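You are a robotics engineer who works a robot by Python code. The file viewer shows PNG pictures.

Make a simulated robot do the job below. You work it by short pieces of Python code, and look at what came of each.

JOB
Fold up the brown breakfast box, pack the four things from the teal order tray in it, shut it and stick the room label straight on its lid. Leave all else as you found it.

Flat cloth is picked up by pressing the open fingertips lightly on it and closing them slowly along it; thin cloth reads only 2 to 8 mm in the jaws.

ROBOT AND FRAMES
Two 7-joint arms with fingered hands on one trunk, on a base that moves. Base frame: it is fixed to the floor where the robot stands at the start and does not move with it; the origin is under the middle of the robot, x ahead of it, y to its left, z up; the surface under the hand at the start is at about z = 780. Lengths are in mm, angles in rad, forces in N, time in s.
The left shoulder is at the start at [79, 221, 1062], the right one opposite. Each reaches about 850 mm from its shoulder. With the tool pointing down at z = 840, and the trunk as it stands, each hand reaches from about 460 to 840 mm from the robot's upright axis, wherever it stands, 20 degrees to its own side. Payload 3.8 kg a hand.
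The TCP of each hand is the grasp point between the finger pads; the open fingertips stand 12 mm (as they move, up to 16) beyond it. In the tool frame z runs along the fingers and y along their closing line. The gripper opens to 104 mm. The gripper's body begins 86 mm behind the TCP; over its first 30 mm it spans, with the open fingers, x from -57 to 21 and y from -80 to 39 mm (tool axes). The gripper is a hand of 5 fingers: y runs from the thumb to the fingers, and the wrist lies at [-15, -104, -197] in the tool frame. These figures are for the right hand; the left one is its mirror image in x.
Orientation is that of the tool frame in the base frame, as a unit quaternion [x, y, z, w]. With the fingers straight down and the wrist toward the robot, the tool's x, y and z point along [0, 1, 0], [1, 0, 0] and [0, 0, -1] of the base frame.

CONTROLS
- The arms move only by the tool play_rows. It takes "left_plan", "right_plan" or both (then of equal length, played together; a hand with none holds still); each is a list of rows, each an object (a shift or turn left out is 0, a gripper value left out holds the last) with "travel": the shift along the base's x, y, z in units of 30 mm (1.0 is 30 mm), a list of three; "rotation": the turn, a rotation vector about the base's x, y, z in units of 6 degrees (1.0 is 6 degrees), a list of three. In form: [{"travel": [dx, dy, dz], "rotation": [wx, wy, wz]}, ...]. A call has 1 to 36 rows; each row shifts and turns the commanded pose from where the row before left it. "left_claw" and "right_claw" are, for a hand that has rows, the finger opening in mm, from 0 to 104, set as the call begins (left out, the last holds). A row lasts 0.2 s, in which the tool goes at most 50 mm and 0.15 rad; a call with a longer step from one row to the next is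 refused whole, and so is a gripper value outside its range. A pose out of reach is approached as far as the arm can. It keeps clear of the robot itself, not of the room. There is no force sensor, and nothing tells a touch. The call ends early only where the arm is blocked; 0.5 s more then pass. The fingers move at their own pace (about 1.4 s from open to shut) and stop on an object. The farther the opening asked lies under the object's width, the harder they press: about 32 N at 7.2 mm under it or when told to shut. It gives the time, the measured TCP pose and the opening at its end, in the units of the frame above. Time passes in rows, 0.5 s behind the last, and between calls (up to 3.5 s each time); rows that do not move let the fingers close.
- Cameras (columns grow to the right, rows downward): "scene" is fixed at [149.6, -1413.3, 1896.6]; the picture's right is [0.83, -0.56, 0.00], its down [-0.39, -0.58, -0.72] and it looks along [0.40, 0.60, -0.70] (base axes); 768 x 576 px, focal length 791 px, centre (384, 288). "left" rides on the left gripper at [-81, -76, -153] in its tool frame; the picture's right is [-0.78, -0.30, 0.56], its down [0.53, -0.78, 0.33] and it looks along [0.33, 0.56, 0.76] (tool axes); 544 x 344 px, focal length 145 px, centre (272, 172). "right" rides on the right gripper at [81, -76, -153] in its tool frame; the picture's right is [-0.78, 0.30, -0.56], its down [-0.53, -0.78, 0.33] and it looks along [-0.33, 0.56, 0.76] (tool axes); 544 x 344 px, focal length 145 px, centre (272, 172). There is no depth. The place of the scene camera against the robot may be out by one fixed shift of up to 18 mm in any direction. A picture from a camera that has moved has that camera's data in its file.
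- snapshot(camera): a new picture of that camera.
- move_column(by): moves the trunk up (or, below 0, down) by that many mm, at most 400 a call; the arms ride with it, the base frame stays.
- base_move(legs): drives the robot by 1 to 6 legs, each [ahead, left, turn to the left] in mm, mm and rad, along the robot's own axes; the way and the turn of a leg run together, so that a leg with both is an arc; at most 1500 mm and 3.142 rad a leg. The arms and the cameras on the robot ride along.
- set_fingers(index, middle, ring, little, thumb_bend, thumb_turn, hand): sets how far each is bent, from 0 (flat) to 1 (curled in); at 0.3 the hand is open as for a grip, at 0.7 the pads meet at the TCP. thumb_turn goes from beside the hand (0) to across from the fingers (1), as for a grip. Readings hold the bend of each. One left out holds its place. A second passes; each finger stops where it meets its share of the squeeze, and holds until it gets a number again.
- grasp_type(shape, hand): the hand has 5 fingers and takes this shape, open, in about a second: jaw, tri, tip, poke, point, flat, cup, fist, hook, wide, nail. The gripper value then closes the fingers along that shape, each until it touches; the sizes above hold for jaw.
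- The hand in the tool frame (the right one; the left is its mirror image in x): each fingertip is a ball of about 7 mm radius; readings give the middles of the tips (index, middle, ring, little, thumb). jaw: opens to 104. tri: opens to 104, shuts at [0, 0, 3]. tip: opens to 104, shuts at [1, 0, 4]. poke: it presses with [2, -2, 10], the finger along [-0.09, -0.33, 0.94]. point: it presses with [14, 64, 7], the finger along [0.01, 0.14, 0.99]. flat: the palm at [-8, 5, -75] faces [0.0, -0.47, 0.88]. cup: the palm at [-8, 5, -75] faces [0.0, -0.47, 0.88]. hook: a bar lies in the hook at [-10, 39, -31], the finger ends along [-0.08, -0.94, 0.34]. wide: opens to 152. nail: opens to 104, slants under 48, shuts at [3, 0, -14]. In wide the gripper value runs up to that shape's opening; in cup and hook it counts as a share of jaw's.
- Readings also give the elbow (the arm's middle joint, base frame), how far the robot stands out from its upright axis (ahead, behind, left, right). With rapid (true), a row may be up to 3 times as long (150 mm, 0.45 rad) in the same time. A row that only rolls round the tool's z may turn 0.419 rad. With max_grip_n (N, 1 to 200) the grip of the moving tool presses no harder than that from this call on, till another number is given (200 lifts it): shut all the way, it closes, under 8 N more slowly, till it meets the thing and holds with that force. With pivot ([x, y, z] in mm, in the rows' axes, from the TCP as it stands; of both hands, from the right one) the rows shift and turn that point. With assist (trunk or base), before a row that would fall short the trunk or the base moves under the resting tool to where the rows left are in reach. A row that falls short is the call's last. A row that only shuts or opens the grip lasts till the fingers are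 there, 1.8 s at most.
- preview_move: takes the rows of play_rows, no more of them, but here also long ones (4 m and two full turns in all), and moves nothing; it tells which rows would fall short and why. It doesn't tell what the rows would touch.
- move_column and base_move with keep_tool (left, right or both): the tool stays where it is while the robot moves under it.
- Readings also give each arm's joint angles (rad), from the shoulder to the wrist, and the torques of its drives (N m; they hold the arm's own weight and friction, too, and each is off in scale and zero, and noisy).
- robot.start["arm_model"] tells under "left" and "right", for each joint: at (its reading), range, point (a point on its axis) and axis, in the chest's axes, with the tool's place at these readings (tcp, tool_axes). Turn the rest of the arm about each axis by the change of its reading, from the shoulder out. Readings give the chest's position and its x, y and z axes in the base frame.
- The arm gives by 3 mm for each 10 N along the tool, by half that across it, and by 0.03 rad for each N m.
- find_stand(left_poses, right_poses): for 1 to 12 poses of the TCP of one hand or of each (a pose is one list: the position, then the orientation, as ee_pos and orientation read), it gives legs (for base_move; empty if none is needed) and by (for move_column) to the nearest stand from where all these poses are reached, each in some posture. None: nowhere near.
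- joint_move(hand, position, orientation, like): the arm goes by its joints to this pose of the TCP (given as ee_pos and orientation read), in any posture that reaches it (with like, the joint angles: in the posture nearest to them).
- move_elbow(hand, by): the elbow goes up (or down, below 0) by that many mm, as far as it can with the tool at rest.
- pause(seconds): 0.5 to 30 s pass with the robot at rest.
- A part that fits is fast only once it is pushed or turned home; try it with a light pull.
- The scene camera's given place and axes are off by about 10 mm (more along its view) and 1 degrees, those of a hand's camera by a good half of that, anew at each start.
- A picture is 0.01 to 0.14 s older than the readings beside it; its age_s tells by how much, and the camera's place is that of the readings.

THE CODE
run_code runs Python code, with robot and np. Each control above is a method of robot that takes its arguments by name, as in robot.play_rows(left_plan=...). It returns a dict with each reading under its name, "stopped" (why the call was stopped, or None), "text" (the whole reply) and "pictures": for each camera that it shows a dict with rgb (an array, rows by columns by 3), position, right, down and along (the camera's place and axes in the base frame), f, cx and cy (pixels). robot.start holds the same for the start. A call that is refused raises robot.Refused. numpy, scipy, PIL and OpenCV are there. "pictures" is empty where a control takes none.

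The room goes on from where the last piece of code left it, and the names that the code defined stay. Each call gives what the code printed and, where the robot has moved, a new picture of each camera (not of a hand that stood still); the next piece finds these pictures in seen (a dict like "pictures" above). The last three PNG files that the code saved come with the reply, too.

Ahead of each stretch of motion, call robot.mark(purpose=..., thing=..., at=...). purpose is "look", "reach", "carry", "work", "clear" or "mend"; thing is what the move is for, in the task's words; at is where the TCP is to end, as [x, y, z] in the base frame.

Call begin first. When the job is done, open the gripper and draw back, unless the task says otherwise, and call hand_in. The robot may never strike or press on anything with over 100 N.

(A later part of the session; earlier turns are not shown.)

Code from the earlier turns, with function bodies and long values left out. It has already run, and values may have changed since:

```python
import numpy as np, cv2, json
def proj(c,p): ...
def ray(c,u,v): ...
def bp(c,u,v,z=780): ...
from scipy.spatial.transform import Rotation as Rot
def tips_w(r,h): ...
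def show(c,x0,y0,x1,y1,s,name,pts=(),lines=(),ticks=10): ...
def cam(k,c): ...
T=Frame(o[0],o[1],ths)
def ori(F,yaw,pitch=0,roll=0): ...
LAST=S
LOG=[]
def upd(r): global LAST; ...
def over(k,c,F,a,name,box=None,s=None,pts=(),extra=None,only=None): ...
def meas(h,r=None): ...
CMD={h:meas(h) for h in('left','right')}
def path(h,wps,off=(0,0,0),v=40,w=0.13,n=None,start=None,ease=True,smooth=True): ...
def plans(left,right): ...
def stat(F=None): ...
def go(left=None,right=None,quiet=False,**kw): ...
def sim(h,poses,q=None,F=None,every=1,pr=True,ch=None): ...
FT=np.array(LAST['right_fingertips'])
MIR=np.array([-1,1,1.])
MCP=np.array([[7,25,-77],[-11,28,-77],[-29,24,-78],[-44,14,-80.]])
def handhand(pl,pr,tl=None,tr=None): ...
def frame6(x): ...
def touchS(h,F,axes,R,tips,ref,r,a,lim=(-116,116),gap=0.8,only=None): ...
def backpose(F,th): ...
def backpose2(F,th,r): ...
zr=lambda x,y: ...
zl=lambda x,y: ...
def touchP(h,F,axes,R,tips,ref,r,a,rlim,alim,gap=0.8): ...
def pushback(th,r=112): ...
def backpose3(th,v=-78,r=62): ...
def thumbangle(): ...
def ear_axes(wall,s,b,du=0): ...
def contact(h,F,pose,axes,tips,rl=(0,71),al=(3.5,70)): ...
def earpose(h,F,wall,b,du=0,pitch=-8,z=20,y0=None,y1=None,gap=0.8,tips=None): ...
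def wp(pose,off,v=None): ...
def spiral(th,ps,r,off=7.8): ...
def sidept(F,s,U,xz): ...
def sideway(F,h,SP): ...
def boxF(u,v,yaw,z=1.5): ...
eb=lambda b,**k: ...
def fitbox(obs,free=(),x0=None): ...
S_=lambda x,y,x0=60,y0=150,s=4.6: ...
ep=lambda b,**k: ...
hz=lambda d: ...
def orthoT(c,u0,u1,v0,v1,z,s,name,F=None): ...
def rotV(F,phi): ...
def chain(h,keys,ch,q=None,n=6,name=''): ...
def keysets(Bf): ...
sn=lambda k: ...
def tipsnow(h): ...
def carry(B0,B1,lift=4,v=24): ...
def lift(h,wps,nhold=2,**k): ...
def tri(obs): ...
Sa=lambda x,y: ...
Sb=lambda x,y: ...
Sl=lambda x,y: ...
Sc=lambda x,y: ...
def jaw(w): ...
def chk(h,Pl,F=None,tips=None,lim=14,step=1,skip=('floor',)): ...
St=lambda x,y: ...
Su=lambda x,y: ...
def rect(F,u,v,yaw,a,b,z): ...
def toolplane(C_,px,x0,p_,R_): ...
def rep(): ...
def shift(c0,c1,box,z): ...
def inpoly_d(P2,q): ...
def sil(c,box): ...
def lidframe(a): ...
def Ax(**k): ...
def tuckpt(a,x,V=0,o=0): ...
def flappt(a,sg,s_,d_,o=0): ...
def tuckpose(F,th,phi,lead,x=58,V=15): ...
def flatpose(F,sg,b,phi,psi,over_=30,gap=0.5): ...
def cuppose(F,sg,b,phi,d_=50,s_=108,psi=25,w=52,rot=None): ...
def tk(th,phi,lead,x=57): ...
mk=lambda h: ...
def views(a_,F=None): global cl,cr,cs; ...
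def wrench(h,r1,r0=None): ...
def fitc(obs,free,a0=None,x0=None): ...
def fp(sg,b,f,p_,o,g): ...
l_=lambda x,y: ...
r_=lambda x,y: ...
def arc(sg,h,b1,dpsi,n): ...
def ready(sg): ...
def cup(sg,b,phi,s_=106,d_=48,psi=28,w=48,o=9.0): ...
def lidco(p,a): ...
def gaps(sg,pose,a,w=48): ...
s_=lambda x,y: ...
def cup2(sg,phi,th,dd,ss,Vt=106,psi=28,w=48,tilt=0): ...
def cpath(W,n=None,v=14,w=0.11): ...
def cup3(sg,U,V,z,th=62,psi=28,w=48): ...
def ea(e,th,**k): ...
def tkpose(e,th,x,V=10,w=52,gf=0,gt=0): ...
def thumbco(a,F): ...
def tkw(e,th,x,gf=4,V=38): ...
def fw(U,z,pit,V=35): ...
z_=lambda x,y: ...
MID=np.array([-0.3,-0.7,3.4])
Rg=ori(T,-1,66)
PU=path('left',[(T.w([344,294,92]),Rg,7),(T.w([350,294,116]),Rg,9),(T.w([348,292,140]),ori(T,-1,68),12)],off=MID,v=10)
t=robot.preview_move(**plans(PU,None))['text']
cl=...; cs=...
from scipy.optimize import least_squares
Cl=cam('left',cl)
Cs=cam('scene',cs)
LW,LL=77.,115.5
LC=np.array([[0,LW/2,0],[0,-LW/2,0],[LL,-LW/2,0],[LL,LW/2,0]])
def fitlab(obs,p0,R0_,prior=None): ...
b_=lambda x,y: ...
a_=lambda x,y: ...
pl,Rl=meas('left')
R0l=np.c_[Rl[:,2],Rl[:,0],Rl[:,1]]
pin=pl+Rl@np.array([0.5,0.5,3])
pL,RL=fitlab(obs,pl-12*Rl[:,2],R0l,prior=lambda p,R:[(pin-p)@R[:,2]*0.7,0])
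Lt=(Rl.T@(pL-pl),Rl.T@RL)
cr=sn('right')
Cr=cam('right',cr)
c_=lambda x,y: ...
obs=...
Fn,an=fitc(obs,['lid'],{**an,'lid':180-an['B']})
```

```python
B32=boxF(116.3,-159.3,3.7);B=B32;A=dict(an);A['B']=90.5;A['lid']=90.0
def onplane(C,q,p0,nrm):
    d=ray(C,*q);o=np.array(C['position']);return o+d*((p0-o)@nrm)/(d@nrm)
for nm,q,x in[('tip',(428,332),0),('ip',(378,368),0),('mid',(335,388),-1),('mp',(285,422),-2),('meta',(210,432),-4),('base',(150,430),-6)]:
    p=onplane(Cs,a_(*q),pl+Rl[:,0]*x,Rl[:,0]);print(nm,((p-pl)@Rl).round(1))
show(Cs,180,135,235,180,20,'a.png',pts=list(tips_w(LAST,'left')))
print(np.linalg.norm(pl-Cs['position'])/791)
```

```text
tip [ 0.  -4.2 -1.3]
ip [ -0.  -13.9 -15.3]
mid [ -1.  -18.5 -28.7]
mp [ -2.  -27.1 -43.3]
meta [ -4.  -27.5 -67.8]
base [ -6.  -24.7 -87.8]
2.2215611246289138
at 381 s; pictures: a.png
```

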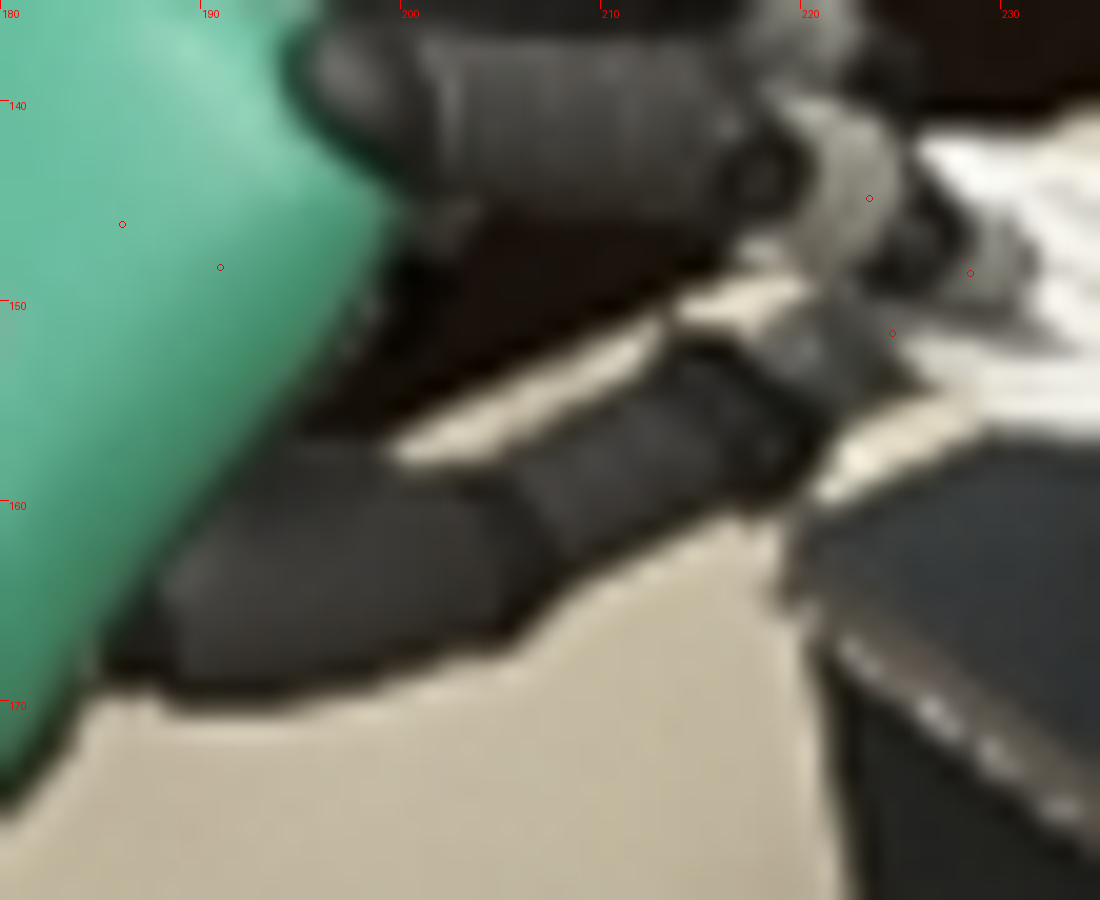

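```python
FE=Lt[0]+Lt[1]@np.array([LL,0,0])   # far edge centre in tool frame
def labR(sig): return B.R@Rot.from_euler('y',sig,degrees=True).as_matrix()@Lt[1].T
Rh=labR(26)
p,R=CMD['left']
W=[(p+R@FE+T.R@[-45,-70,16],R,30),(T.w([265,50,122]),labR(26),48),(B.w([60,20,112]),Rh,40),(B.w([57.5,-20,94]),Rh,14)]
PC=path('left',W,off=FE,v=45)
print(len(PC))
for q in PC[-8:]: print(B.l(q[0]+q[1]@FE).round(),B.l(q[0]).round(),handhand(q,meas('right')))
t=robot.preview_move(**plans(PC,None))['text'];print(t[:300])
if 'every row is in reach' in t:
    robot.mark(purpose='carry',thing='room label',at=PC[-1][0].tolist())
    r=go(PC,None,quiet=True);stat(B);print(LAST['left_fingertips'])
    cs,cl,cr=sn('scene'),sn('left'),sn('right')
    def labpoly(): 
        p,R=meas('left');return (p+R@Lt[0]+LC@(R@Lt[1]).T)[[0,1,2,3,0]]
    TG=B.w(np.array([[-57.7,18.5,84.7],[-57.7,-58.5,84.7],[57.7,-58.5,84.7],[57.7,18.5,84.7],[-57.7,18.5,84.7]]))
    def lviews(extra=None):
        ex=[TG]+(extra if extra is not None else [labpoly()])
        over('scene',cs,B,A,'a.png',box=(170,260,370,435),s=5.6,only=['lid'],extra=ex)
        over('left',cl,B,A,'b.png',box=(200,130,400,310),s=5.4,only=['lid'],extra=ex)
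        over('right',cr,B,A,'c.png',box=(140,60,320,230),s=6,only=['lid'],extra=ex)
    lviews()
```

```text
19
[ 96.  94. 118.] [  3.  95. 162.] idx/mid:150
[ 78.  63. 116.] [-14.  64. 161.] idxT/idx:126
[ 66.  37. 114.] [-27.  38. 159.] idxT/idx:107
[ 60.  18. 112.] [-33.  19. 156.] idxT/idx:95
[ 56.   3. 108.] [-36.   4. 153.] idxT/idx:86
[ 55.  -9. 103.] [-38.  -8. 148.] idxT/idx:79
[ 56. -18.  97.] [-37. -17. 142.] idxT/idx:74
[ 57. -20.  94.] [-35. -19. 139.] idxT/idx:72
every row is in reach
left fingertips at the last pose, as now bent (base frame): [[478.0, -565.0, 924.0], [474.0, -547.0, 924.0], [403.0, -547.0, 940.0], [396.0, -536.0, 941.0], [471.0, -558.0, 914.0]]
left tcp [-34.8 -19.2 139.1] err [0.4 0.  0.4] rot [ 0.1 -0.1 -0.1] w 0.0 bend [0.71, 0.7, 1.0, 1.0, 0.71, 1.0] 
   q [0.552, 0.239, -0.991, 2.053, 1.881, 1.115, -1.922] elb [-383.  284.    6.] 
   tips [[-29.4, -29.1, 141.9], [-29.2, -8.7, 143.5], [-96.2, 6.1, 158.8], [-102.3, 18.5, 159.9], [-34.6, -18.2, 134.0]]
right tcp [  31.8 -120.6  150.9] err [-1.  -0.4  0.9] rot [-0.1 -0.1 -0.1] w 36.1 bend [0.56, 0.56, 0.56, 0.56, 0.55, 1.0] 
   q [1.681, 0.564, -1.093, 1.203, 1.759, -1.487, -0.822] elb [-263. -346.  256.] 
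   tips [[30.6, -95.0, 145.0], [46.5, -98.5, 146.0], [63.0, -100.3, 150.4], [79.7, -101.8, 162.0], [27.3, -145.7, 148.6]]
[[-9.8, 4.7, 4.1], [10.6, 6.0, 3.5], [24.8, -4.5, -64.5], [37.1, -5.9, -70.7], [0.9, -4.7, 2.1]]
at 385 s; pictures: scene, left, a.png, b.png, c.png
```

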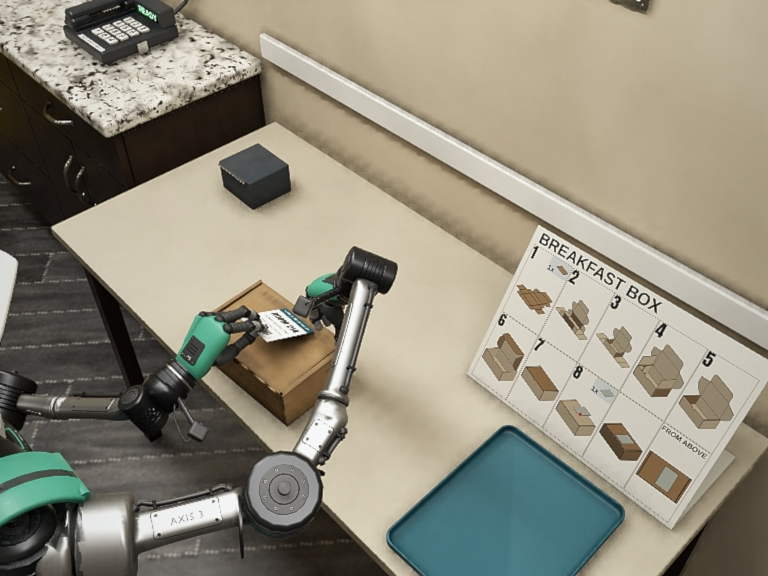

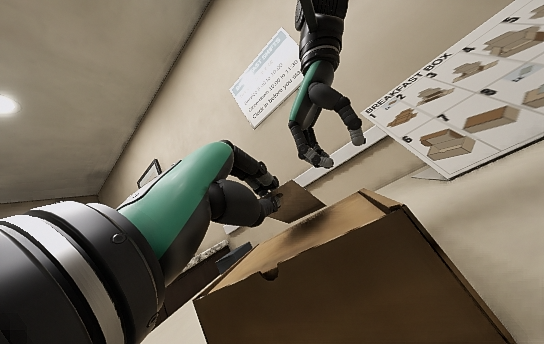

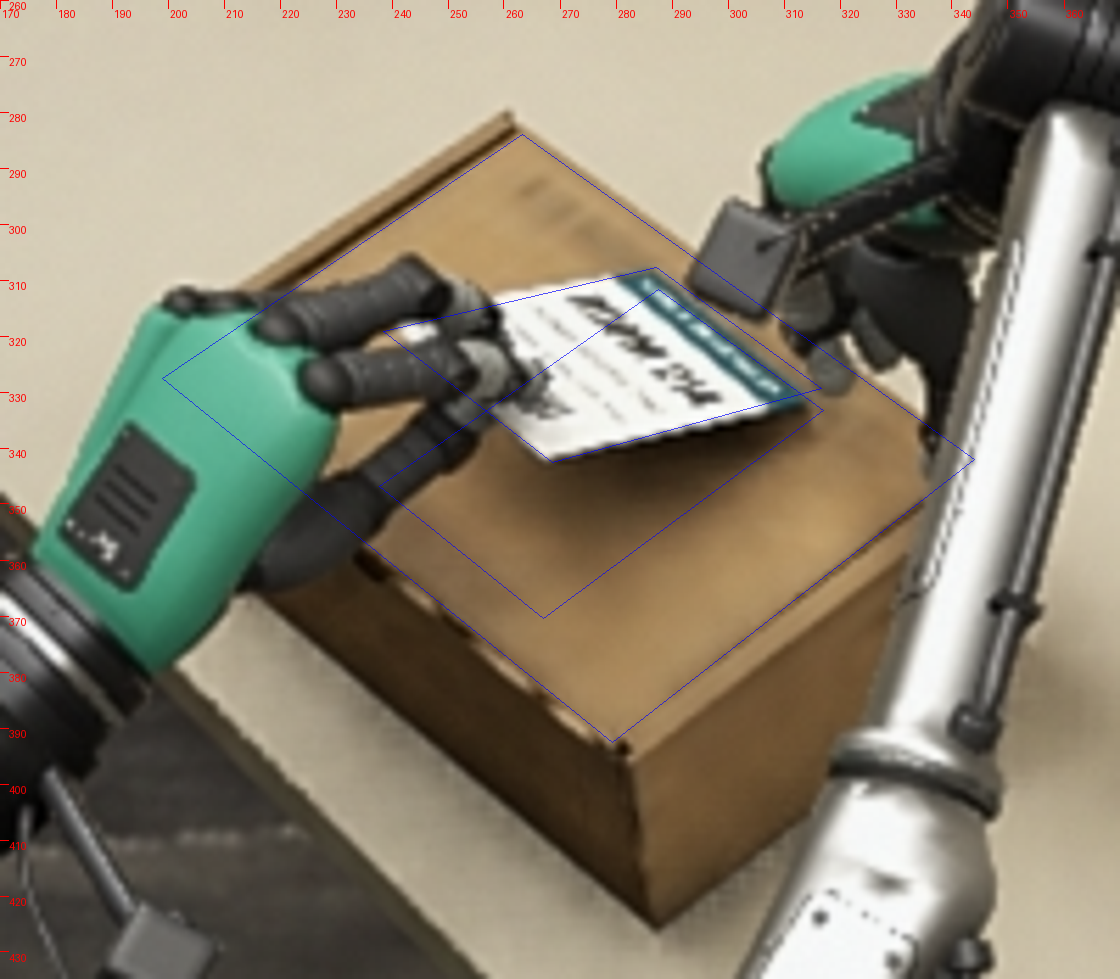

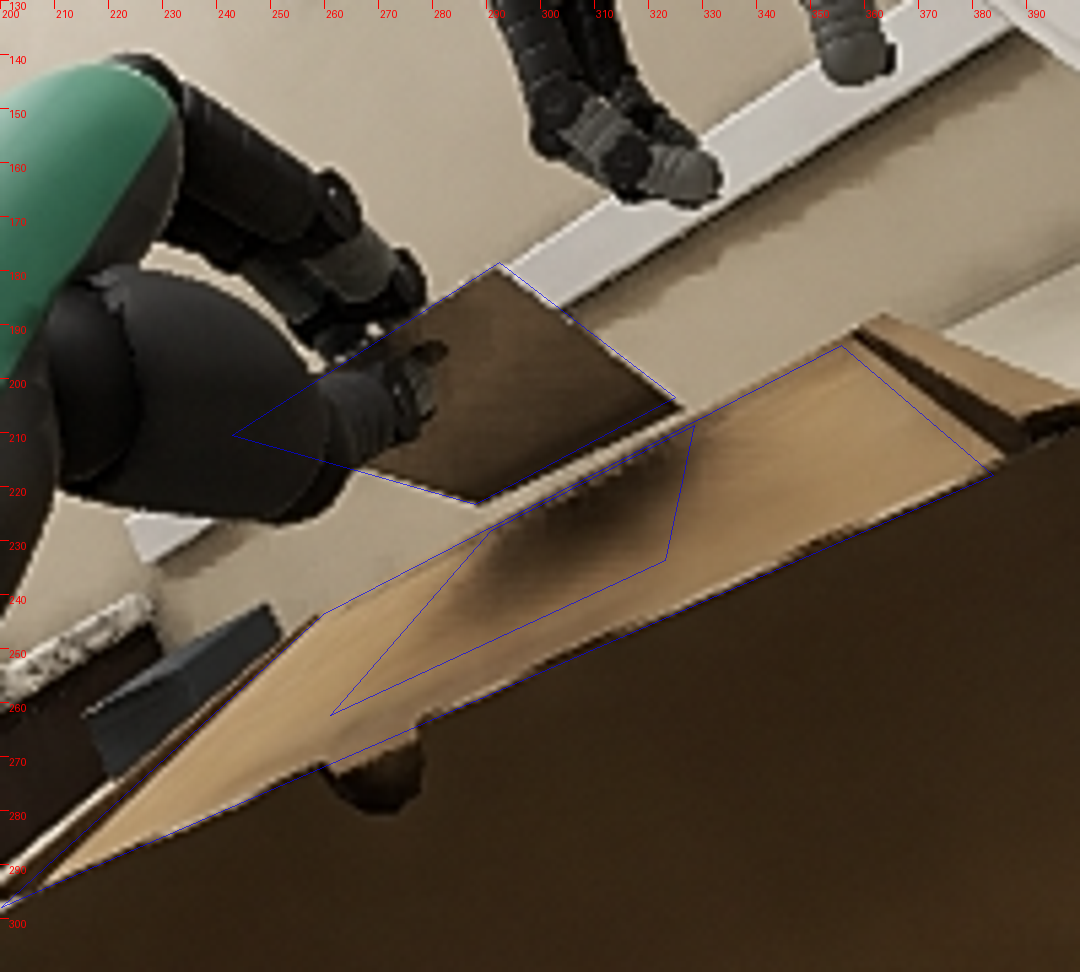

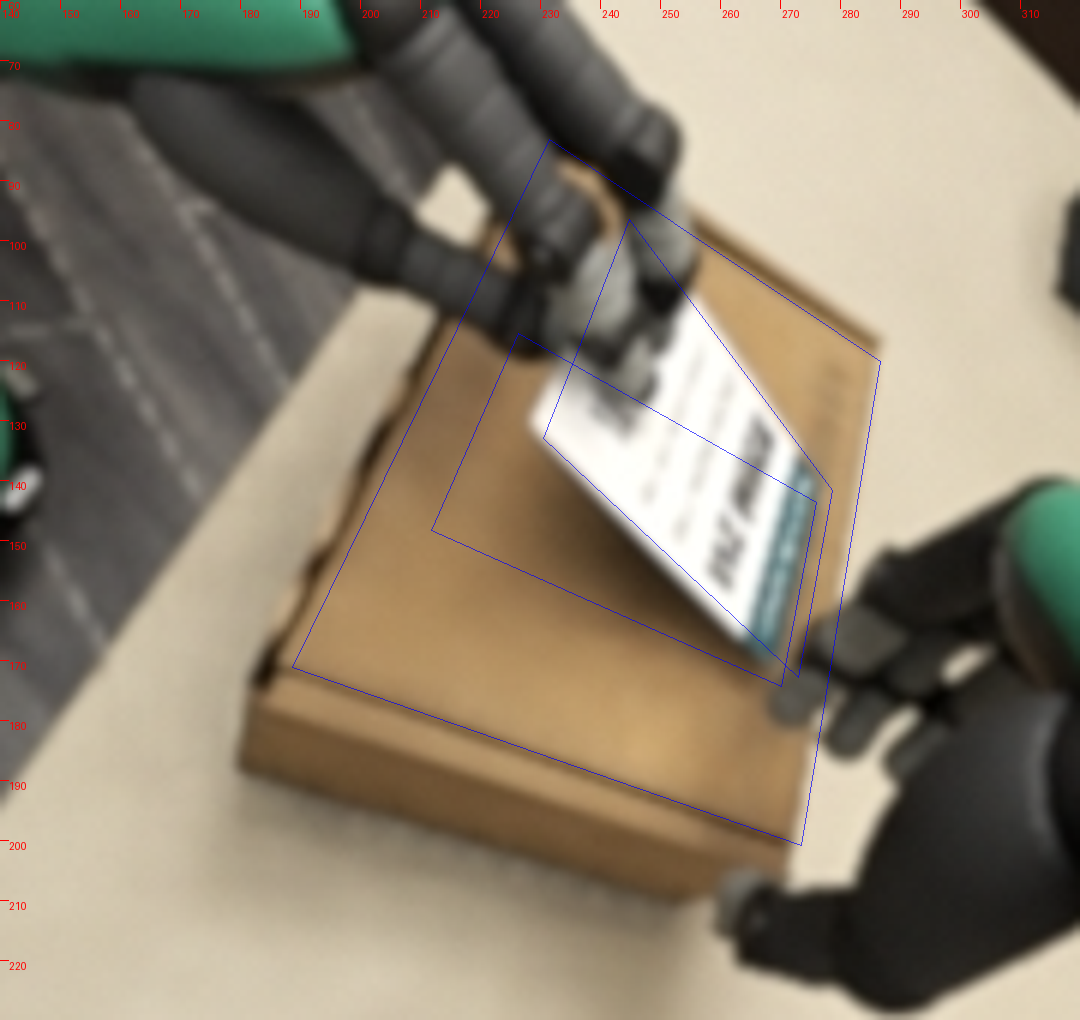

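```python
Cs,Cl,Cr=cam('scene',cs),cam('left',cl),cam('right',cr)
a_=lambda x,y:(170+x/5.6,260+y/5.6);b_=lambda x,y:(200+x/5.4,130+y/5.4);c_=lambda x,y:(140+x/6,60+y/6)
pl,Rl=meas('left');pin=pl+Rl@np.array([0.5,0.5,3])
oS=[(Cs,1,a_(548,462)),(Cs,2,a_(820,396)),(Cs,3,a_(653,270)),(Cs,(0,3),a_(497,292)),(Cs,(1,2),a_(700,425))]
oL=[(Cl,1,b_(497,266)),(Cl,2,b_(686,407)),(Cl,3,b_(480,506)),(Cl,(0,3),b_(360,467)),(Cl,(0,1),b_(380,335))]
oR=[(Cr,1,c_(527,425)),(Cr,3,c_(820,480)),(Cr,(1,2),c_(740,641)),(Cr,(0,3),c_(700,298)),(Cr,(2,3),c_(790,620))]
for nm,o in(('all',oS+oL+oR),('SL',oS+oL),('LR',oL+oR)):
    pL,RL=fitlab(o,pl+Rl@Lt[0],Rl@Lt[1],prior=lambda p,R:[(pin-p)@R[:,2]*0.7,0])
    print(nm,B.l(pL+LC@RL.T).round(1).tolist(),Rot.from_matrix(B.R.T@RL).as_euler('ZYX',degrees=True).round(1))
# lid edges in each camera, back-projected
for nm,C,q1,q2 in[('S back',Cs,a_(520,130),a_(925,420)),('S left',Cs,a_(505,112),a_(240,288)),('S front bottom',Cs,a_(262,605),a_(658,930)),('R back',Cr,c_(880,345),c_(790,870)),('R right',Cr,c_(258,705),c_(700,857)),('R right bottom',Cr,c_(240,770),c_(675,905))]:
    z=780+(0.5 if 'bottom' in nm else 84.5);P1,P2=B.l(bp(C,*q1,z)),B.l(bp(C,*q2,z));d=P2-P1
    print(nm,P1.round(1),P2.round(1),round((np.degrees(np.arctan2(d[1],d[0]))+45)%90-45,1))
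print(FT,MCP)
```

```text
res [-0.7  0.7 -1.1  1.3  0.2  0.2 -1.6  0.  -0.8  0.  -0.6 -0.2 -0.6  0.2 -0.9 -0.2 -0.1  0.   0.4  0.   1.2  0.9  1.5  1.7  0.6  0.  -0.5  0.  -1.   0.  -0.1
  0. ]
all [[-45.8, 19.1, 148.3], [-48.4, -57.7, 144.9], [53.8, -59.0, 91.2], [56.5, 17.9, 94.6]] [-0.7 27.7  2.8]
res [ 0.3 -0.1 -0.3  0.5  0.9 -0.2 -1.4  0.  -0.3  0.  -0.2 -0.  -0.7  0.  -0.5 -0.1 -0.2  0.  -0.2  0.  -0.5  0. ]
SL [[-43.9, 19.4, 147.5], [-46.2, -57.5, 144.9], [56.1, -58.7, 91.2], [58.4, 18.2, 93.9]] [-0.7 27.7  2.2]
res [-0.7 -0.2 -0.1  0.6 -0.7 -0.1 -0.2  0.   0.5  0.  -0.1  0.6  0.9  1.7 -0.1  0.  -0.8  0.  -0.2  0.   0.4  0. ]
LR [[-46.9, 18.7, 148.6], [-50.1, -58.1, 144.7], [51.9, -59.7, 90.6], [55.1, 17.2, 94.4]] [-0.9 27.9  3.2]
S back [ 77.1 109.2  83. ] [ 77.5 -83.8  83. ] 0.1
S left [ 79.4 119.6  83. ] [-32.7 119.4  83. ] 0.1
S front bottom [-75.7  73.9  -1. ] [ -74.2 -116.8   -1. ] 0.4
R back [ 74.6 115.9  83. ] [  73.7 -115.6   83. ] -0.2
R right [ -76.7 -118.9   83. ] [  42.7 -120.5   83. ] -0.8
R right bottom [ -77.8 -116.1   -1. ] [  75.9 -117.9   -1. ] -0.7
[[ 10.8  93.7 -21.5]
 [-10.9 106.  -19. ]
 [-33.6  97.9 -24.2]
 [-53.8  73.6 -33.6]
 [ 39.4  56.4 -46.9]] [[  7.  25. -77.]
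 [-11.  28. -77.]
 [-29.  24. -78.]
 [-44.  14. -80.]]
at 385 s; pictures: none, as the robot has not moved
```

```python
pL,RL=fitlab(oS+oL+oR,pl+Rl@Lt[0],Rl@Lt[1],prior=lambda p,R:[(pin-p)@R[:,2]*0.7,0])
Lt=(Rl.T@(pL-pl),Rl.T@RL);FE=Lt[0]+Lt[1]@np.array([LL,0,0])
PIN=Lt[0]+Lt[1]@np.array([15.5,0,0])
def labR(sig,yaw=-0.1): return B.R@Rot.from_euler('ZY',[yaw,sig],degrees=True).as_matrix()@Lt[1].T
def pinpt(sig): return B.w([57-100*np.cos(np.radians(sig)),-20,84.2+100*np.sin(np.radians(sig))])
Rh=labR(27)
WL=[(pinpt(27)+[0,0,2],Rh,4),(pinpt(24),Rh,4),(pinpt(19),Rh,5),(pinpt(13.2),labR(28),5)]
PL=path('left',WL,off=PIN,v=5,w=0.04)
print(len(PL),[B.l(q[0]).round(1).tolist() for q in PL])
robot.mark(purpose='carry',thing='room label',at=PL[-1][0].tolist())
r=upd(robot.grasp_type(shape='flat',hand='right'));print(LAST['right_fingertips'],LAST['right_gripper_width'])
Rf=ori(B,85,12,0)
for roll in(-6,0,6):
    Rf=ori(B,85,12,roll);print(roll,((FT-FT[0])@Rf.T@B.R).round(1).tolist())
stat(B)
```

```text
res [-0.7  0.7 -1.1  1.3  0.2  0.2 -1.6  0.  -0.8  0.  -0.6 -0.2 -0.6  0.2 -0.9 -0.2 -0.1  0.   0.4  0.   1.2  0.9  1.5  1.7  0.6  0.  -0.5  0.  -1.   0.  -0.1
  0. ]
9 [[-34.4, -19.4, 136.8], [-33.6, -19.7, 133.2], [-33.7, -19.8, 129.7], [-35.1, -19.8, 126.2], [-36.7, -19.8, 122.3], [-38.5, -19.8, 117.8], [-39.9, -19.8, 113.4], [-41.2, -19.8, 109.0], [-41.8, -19.8, 106.7]]
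[[12.1, 92.9, -20.9], [-10.8, 98.8, -12.9], [-31.9, 91.3, -16.8], [-54.1, 72.9, -33.1], [46.4, 52.7, -45.8]] 96.0
-6 [[0.0, 0.0, 0.0], [22.8, 10.1, 2.3], [43.9, -1.2, 8.0], [60.7, -29.0, 14.2], [-34.6, -38.2, 14.0]]
0 [[0.0, 0.0, 0.0], [22.7, 10.6, 0.1], [44.5, -0.3, 3.5], [62.4, -27.7, 7.7], [-32.1, -39.1, 17.1]]
6 [[0.0, 0.0, 0.0], [22.4, 11.1, -2.1], [44.7, 0.6, -1.0], [63.5, -26.4, 1.0], [-29.4, -39.9, 19.9]]
left tcp [-34.9 -19.  139.4] err [0.3 0.2 0.7] rot [ 0.  -0.1 -0.2] w 0.0 bend [0.7, 0.7, 1.0, 1.0, 0.71, 1.0] 
   q [0.552, 0.241, -0.991, 2.054, 1.883, 1.115, -1.922] elb [-383.  284.    6.] 
   tips [[-29.2, -27.2, 142.2], [-29.3, -8.5, 143.8], [-96.2, 6.6, 159.0], [-102.3, 18.9, 160.1], [-34.6, -18.0, 134.3]]
right tcp [  31.8 -120.6  150.9] err [-1.  -0.4  0.9] rot [-0.1 -0.1 -0.1] w 96.0 bend [0.02, 0.05, 0.06, 0.05, 0.33, 0.13] 
   q [1.681, 0.564, -1.093, 1.203, 1.759, -1.487, -0.822] elb [-263. -346.  256.] 
   tips [[37.5, -26.4, 168.4], [61.0, -25.2, 160.2], [80.3, -36.4, 164.4], [98.8, -58.1, 181.4], [-3.7, -58.6, 194.7]]
at 386 s; pictures: scene, right
```

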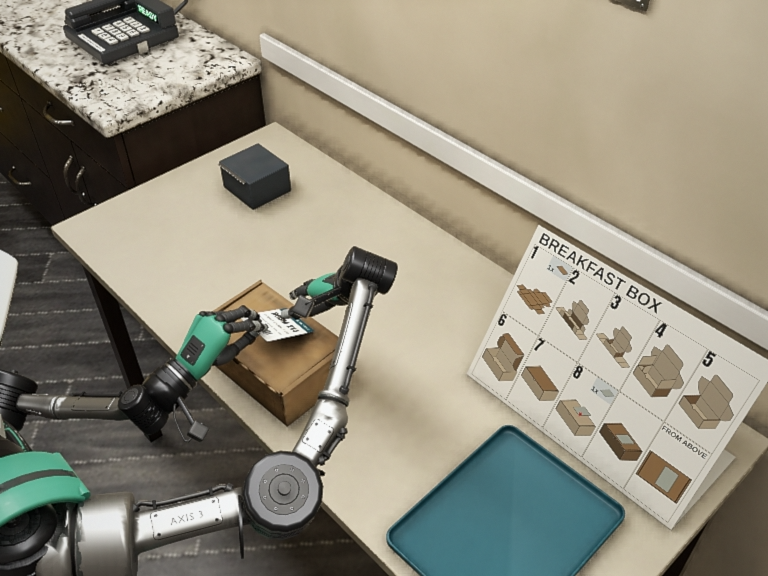

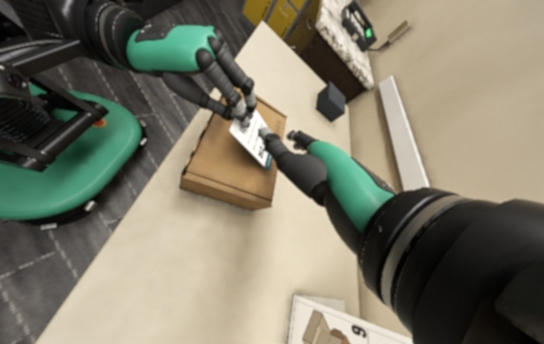

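```python
Rf=ori(B,85,12,-6)
PR=path('right',[(B.w([46,-20,104]),Rf)],off=FT[0],n=len(PL))
sim('right',PR,every=4)
print(handhand(PL[-1],PR[-1],jaw(0)*MIR,FT),B.l(PR[-1][0]+FT@PR[-1][1].T).round())
t=robot.preview_move(**plans(PL,PR))['text'];print(t[:30])
if 'every row is in reach' in t:
    robot.mark(purpose='carry',thing='room label',at=PL[-1][0].tolist())
    r=go(PL,PR,quiet=True,right_claw=104);stat(B);print(LAST['left_fingertips'],LAST['right_fingertips'])
    cs,cl,cr=sn('scene'),sn('left'),sn('right')
    sg_=np.radians(13.2);EX=B.w(np.array([[57-115.5*np.cos(sg_),18.5,84.2+115.5*np.sin(sg_)],[57-115.5*np.cos(sg_),-58.5,84.2+115.5*np.sin(sg_)],[57,-58.5,84.2],[57,18.5,84.2]]))[[0,1,2,3,0]]
    lviews([EX])
```

```text
1 0.0 [ 1.66  0.56 -1.09  1.19  1.77 -1.47 -0.85] mg 0.54 j 6 elb [-122. -520.  253.] wr [ 160. -378.  345.]
5 0.0 [ 1.54  0.59 -1.06  1.21  1.81 -1.34 -1.  ] mg 0.67 j 6 elb [-132. -528.  223.] wr [ 162. -395.  289.]
9 0.0 [ 1.43  0.59 -1.01  1.17  1.86 -1.26 -1.17] mg 0.75 j 6 elb [-138. -527.  196.] wr [ 166. -407.  238.]
idxT/thT:43 [[ 46. -20. 104.]
 [ 69. -10. 106.]
 [ 90. -21. 112.]
 [107. -49. 118.]
 [ 11. -58. 118.]]
every row is in reach
left fin
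left tcp [-42.5 -19.6 107.4] err [-0.7  0.2  0.7] rot [ 0.  -0.5  0.1] w 0.0 bend [0.7, 0.71, 1.0, 1.0, 0.71, 1.0] 
   q [0.508, 0.227, -1.025, 1.976, 1.768, 1.157, -1.785] elb [-395.  283.    3.] 
   tips [[-36.6, -27.5, 110.6], [-38.4, -9.5, 111.0], [-104.8, 4.4, 125.7], [-111.4, 16.6, 126.3], [-42.2, -18.9, 102.2]]
right tcp [  49.8 -109.9   64. ] err [-1.6 -1.7 -0.7] rot [-0.4 -0.  -0.1] w 0.0 bend [0.0, 0.0, 0.0, 0.0, 0.32, 0.0] 
   q [1.426, 0.592, -1.007, 1.182, 1.852, -1.258, -1.162] elb [-276. -351.  196.] 
   tips [[43.5, -18.9, 105.5], [66.5, -10.6, 105.5], [86.8, -22.9, 110.5], [106.5, -48.3, 119.5], [7.5, -59.8, 116.4]]
[[-8.1, 4.8, 4.3], [9.9, 5.2, 2.6], [24.8, -4.5, -64.5], [37.1, -5.9, -70.7], [0.9, -4.7, 2.1]] [[11.9, 96.6, -24.0], [-9.9, 106.7, -19.6], [-31.9, 97.5, -24.3], [-55.1, 76.2, -35.4], [41.9, 55.7, -46.8]]
at 388 s; pictures: scene, right, left, a.png, b.png, c.png
```

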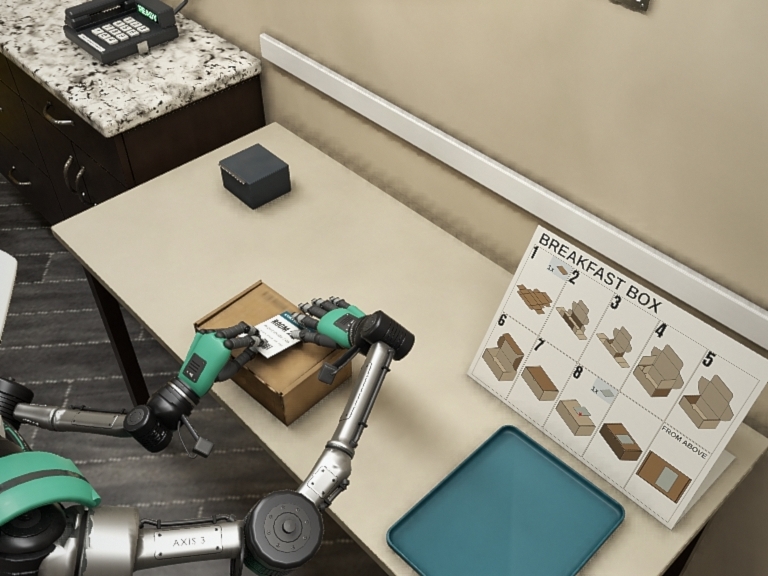

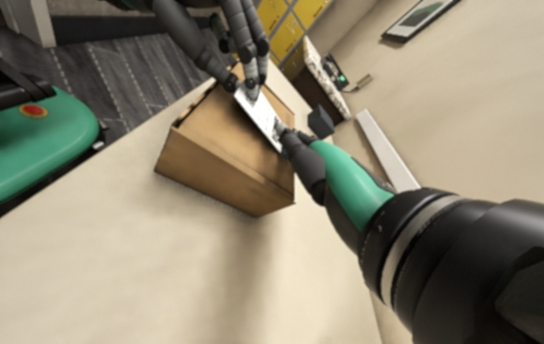

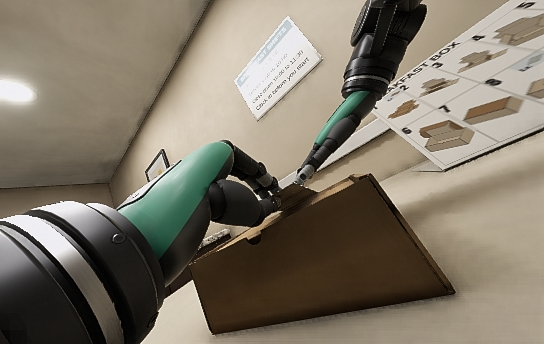

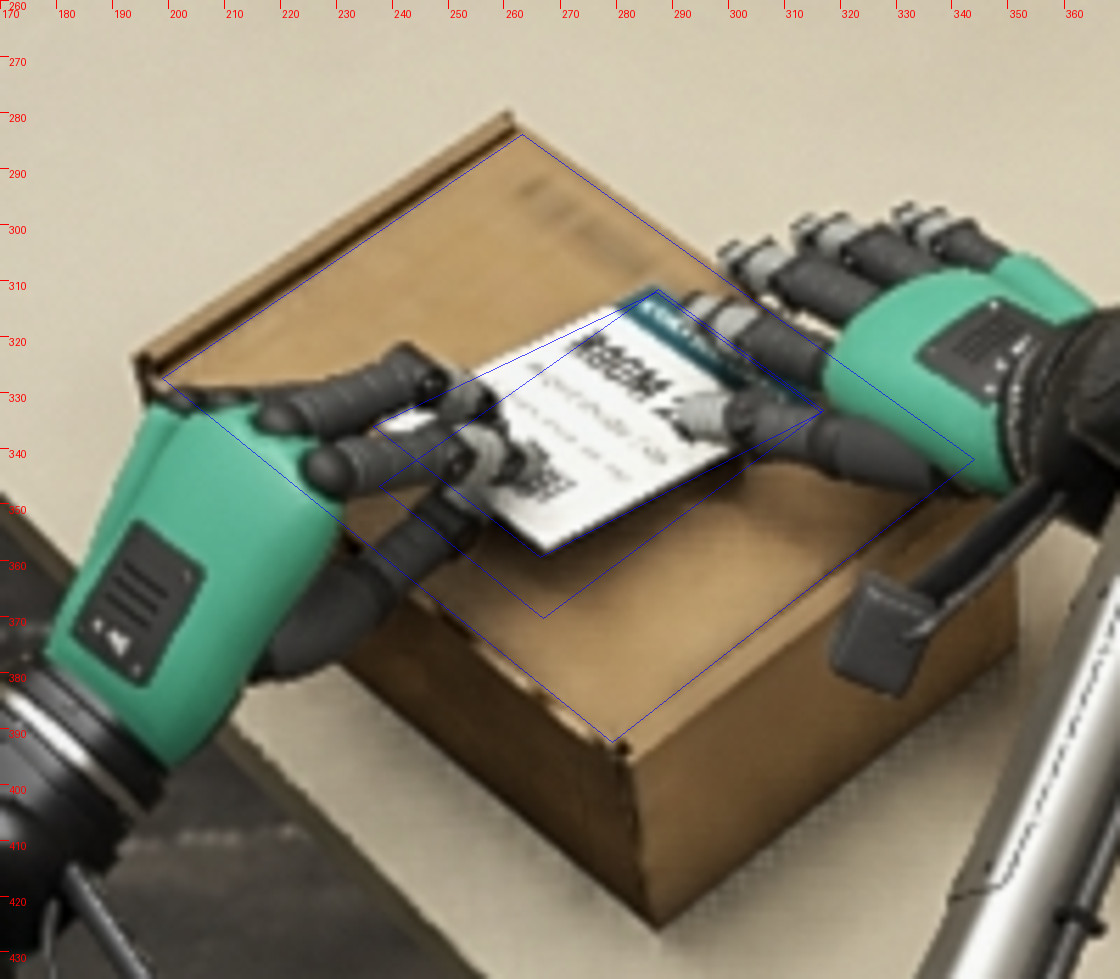

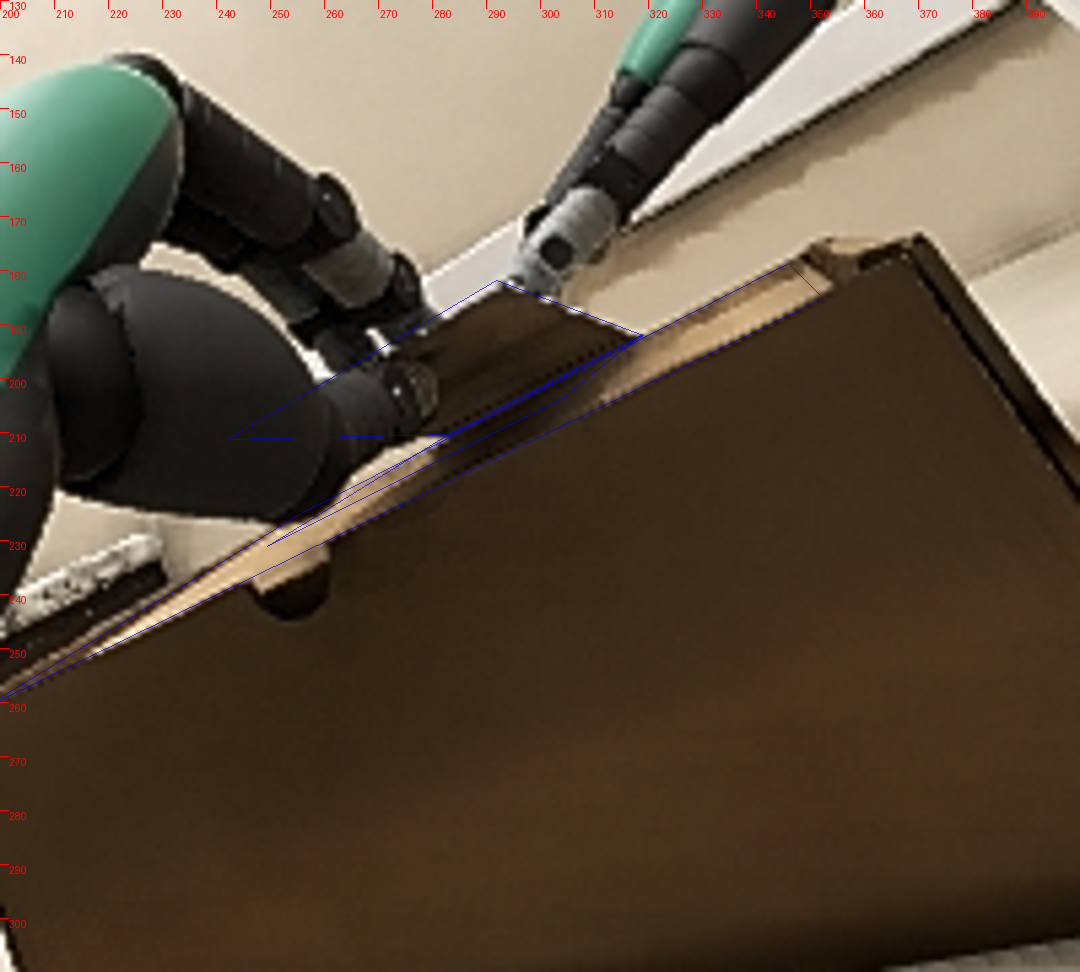

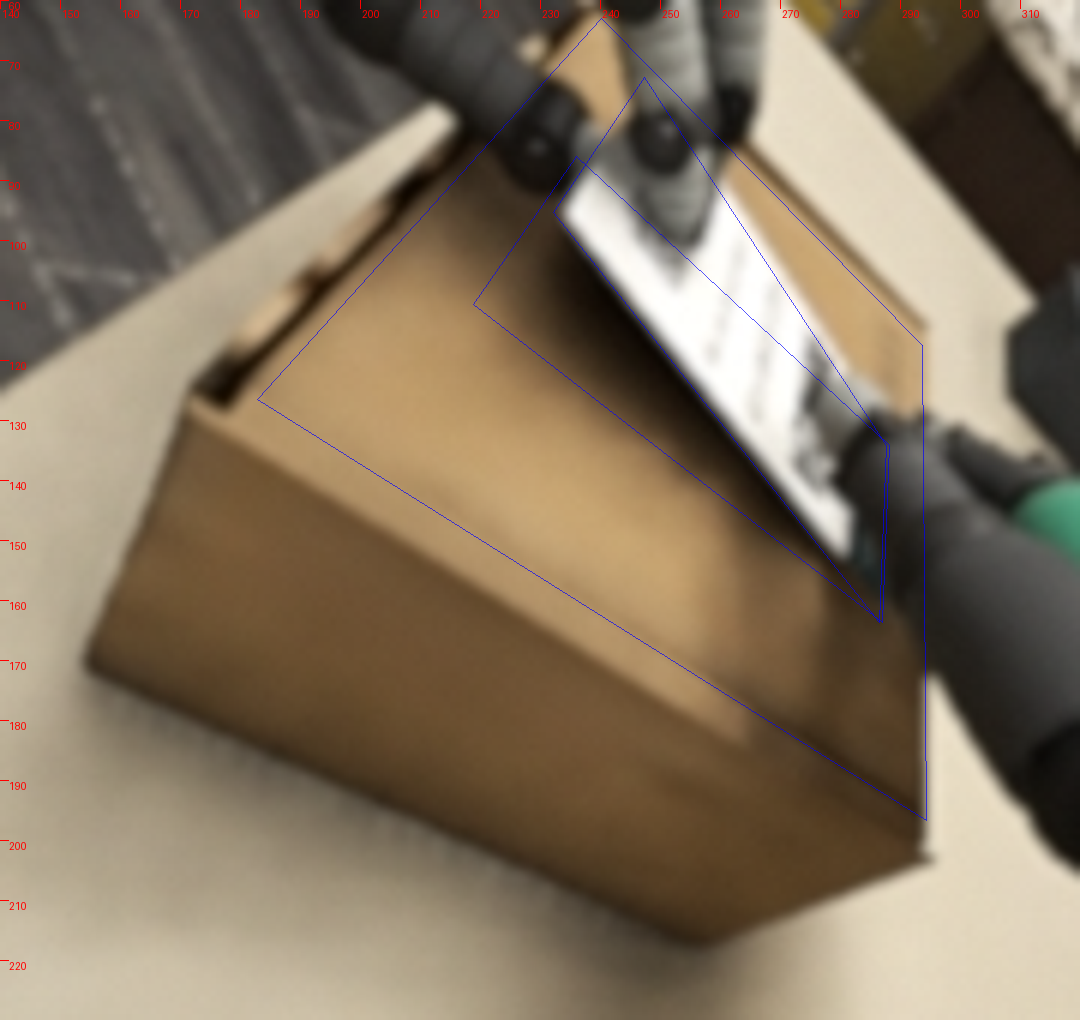

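```python
FT2=np.array(LAST['right_fingertips']);FT2=(FT2+FT)/2;FT2[0]=[11.5,95.5,-23.2]
Rf2=ori(B,85,12,-10)
PR=path('right',[(B.w([47.5,-29,98]),Rf2,5),(B.w([47.5,-30.5,90.8]),Rf2,3)],off=FT2[0],v=5)
print(B.l(PR[-1][0]+FT2@PR[-1][1].T).round(1).tolist(),len(PR))
robot.mark(purpose='work',thing='room label (press its far end on the lid)',at=PR[-1][0].tolist())
r=go(None,PR,quiet=True);stat(B);print(LAST['right_joint torques'],LOG[-2]['right_joint torques'])
cs,cl,cr=sn('scene'),sn('left'),sn('right');lviews([EX])
```

```text
[[47.5, -30.5, 90.8], [70.6, -21.9, 93.0], [90.8, -33.9, 99.8], [108.1, -60.7, 108.6], [11.1, -69.9, 100.4]] 7
left tcp [-42.3 -19.4 107.2] err [-0.6  0.3  0.5] rot [ 0.1 -0.3  0.1] w 0.0 bend [0.7, 0.71, 1.0, 1.0, 0.71, 1.0] 
   q [0.508, 0.227, -1.025, 1.976, 1.768, 1.157, -1.784] elb [-395.  283.    3.] 
   tips [[-36.4, -27.3, 110.3], [-38.2, -9.3, 110.8], [-104.6, 4.6, 125.8], [-111.1, 16.7, 126.4], [-42.1, -18.7, 102.0]]
right tcp [  53.  -121.3   50.8] err [-2.  -0.7  0.3] rot [0.  0.1 0.2] w 0.0 bend [0.0, 0.0, 0.0, 0.0, 0.7, 0.0] 
   q [1.393, 0.642, -1.021, 1.225, 1.866, -1.182, -1.227] elb [-289. -365.  189.] 
   tips [[45.8, -31.2, 91.7], [67.8, -22.2, 93.6], [87.7, -34.7, 99.9], [106.6, -60.3, 110.0], [8.9, -70.3, 101.7]]
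[16.57, 0.64, 6.72, 2.1, 0.42, 0.36, 0.06] [17.29, 0.44, 6.65, 3.3, 0.74, 0.65, 0.22]
at 390 s; pictures: scene, right, a.png, b.png, c.png
```

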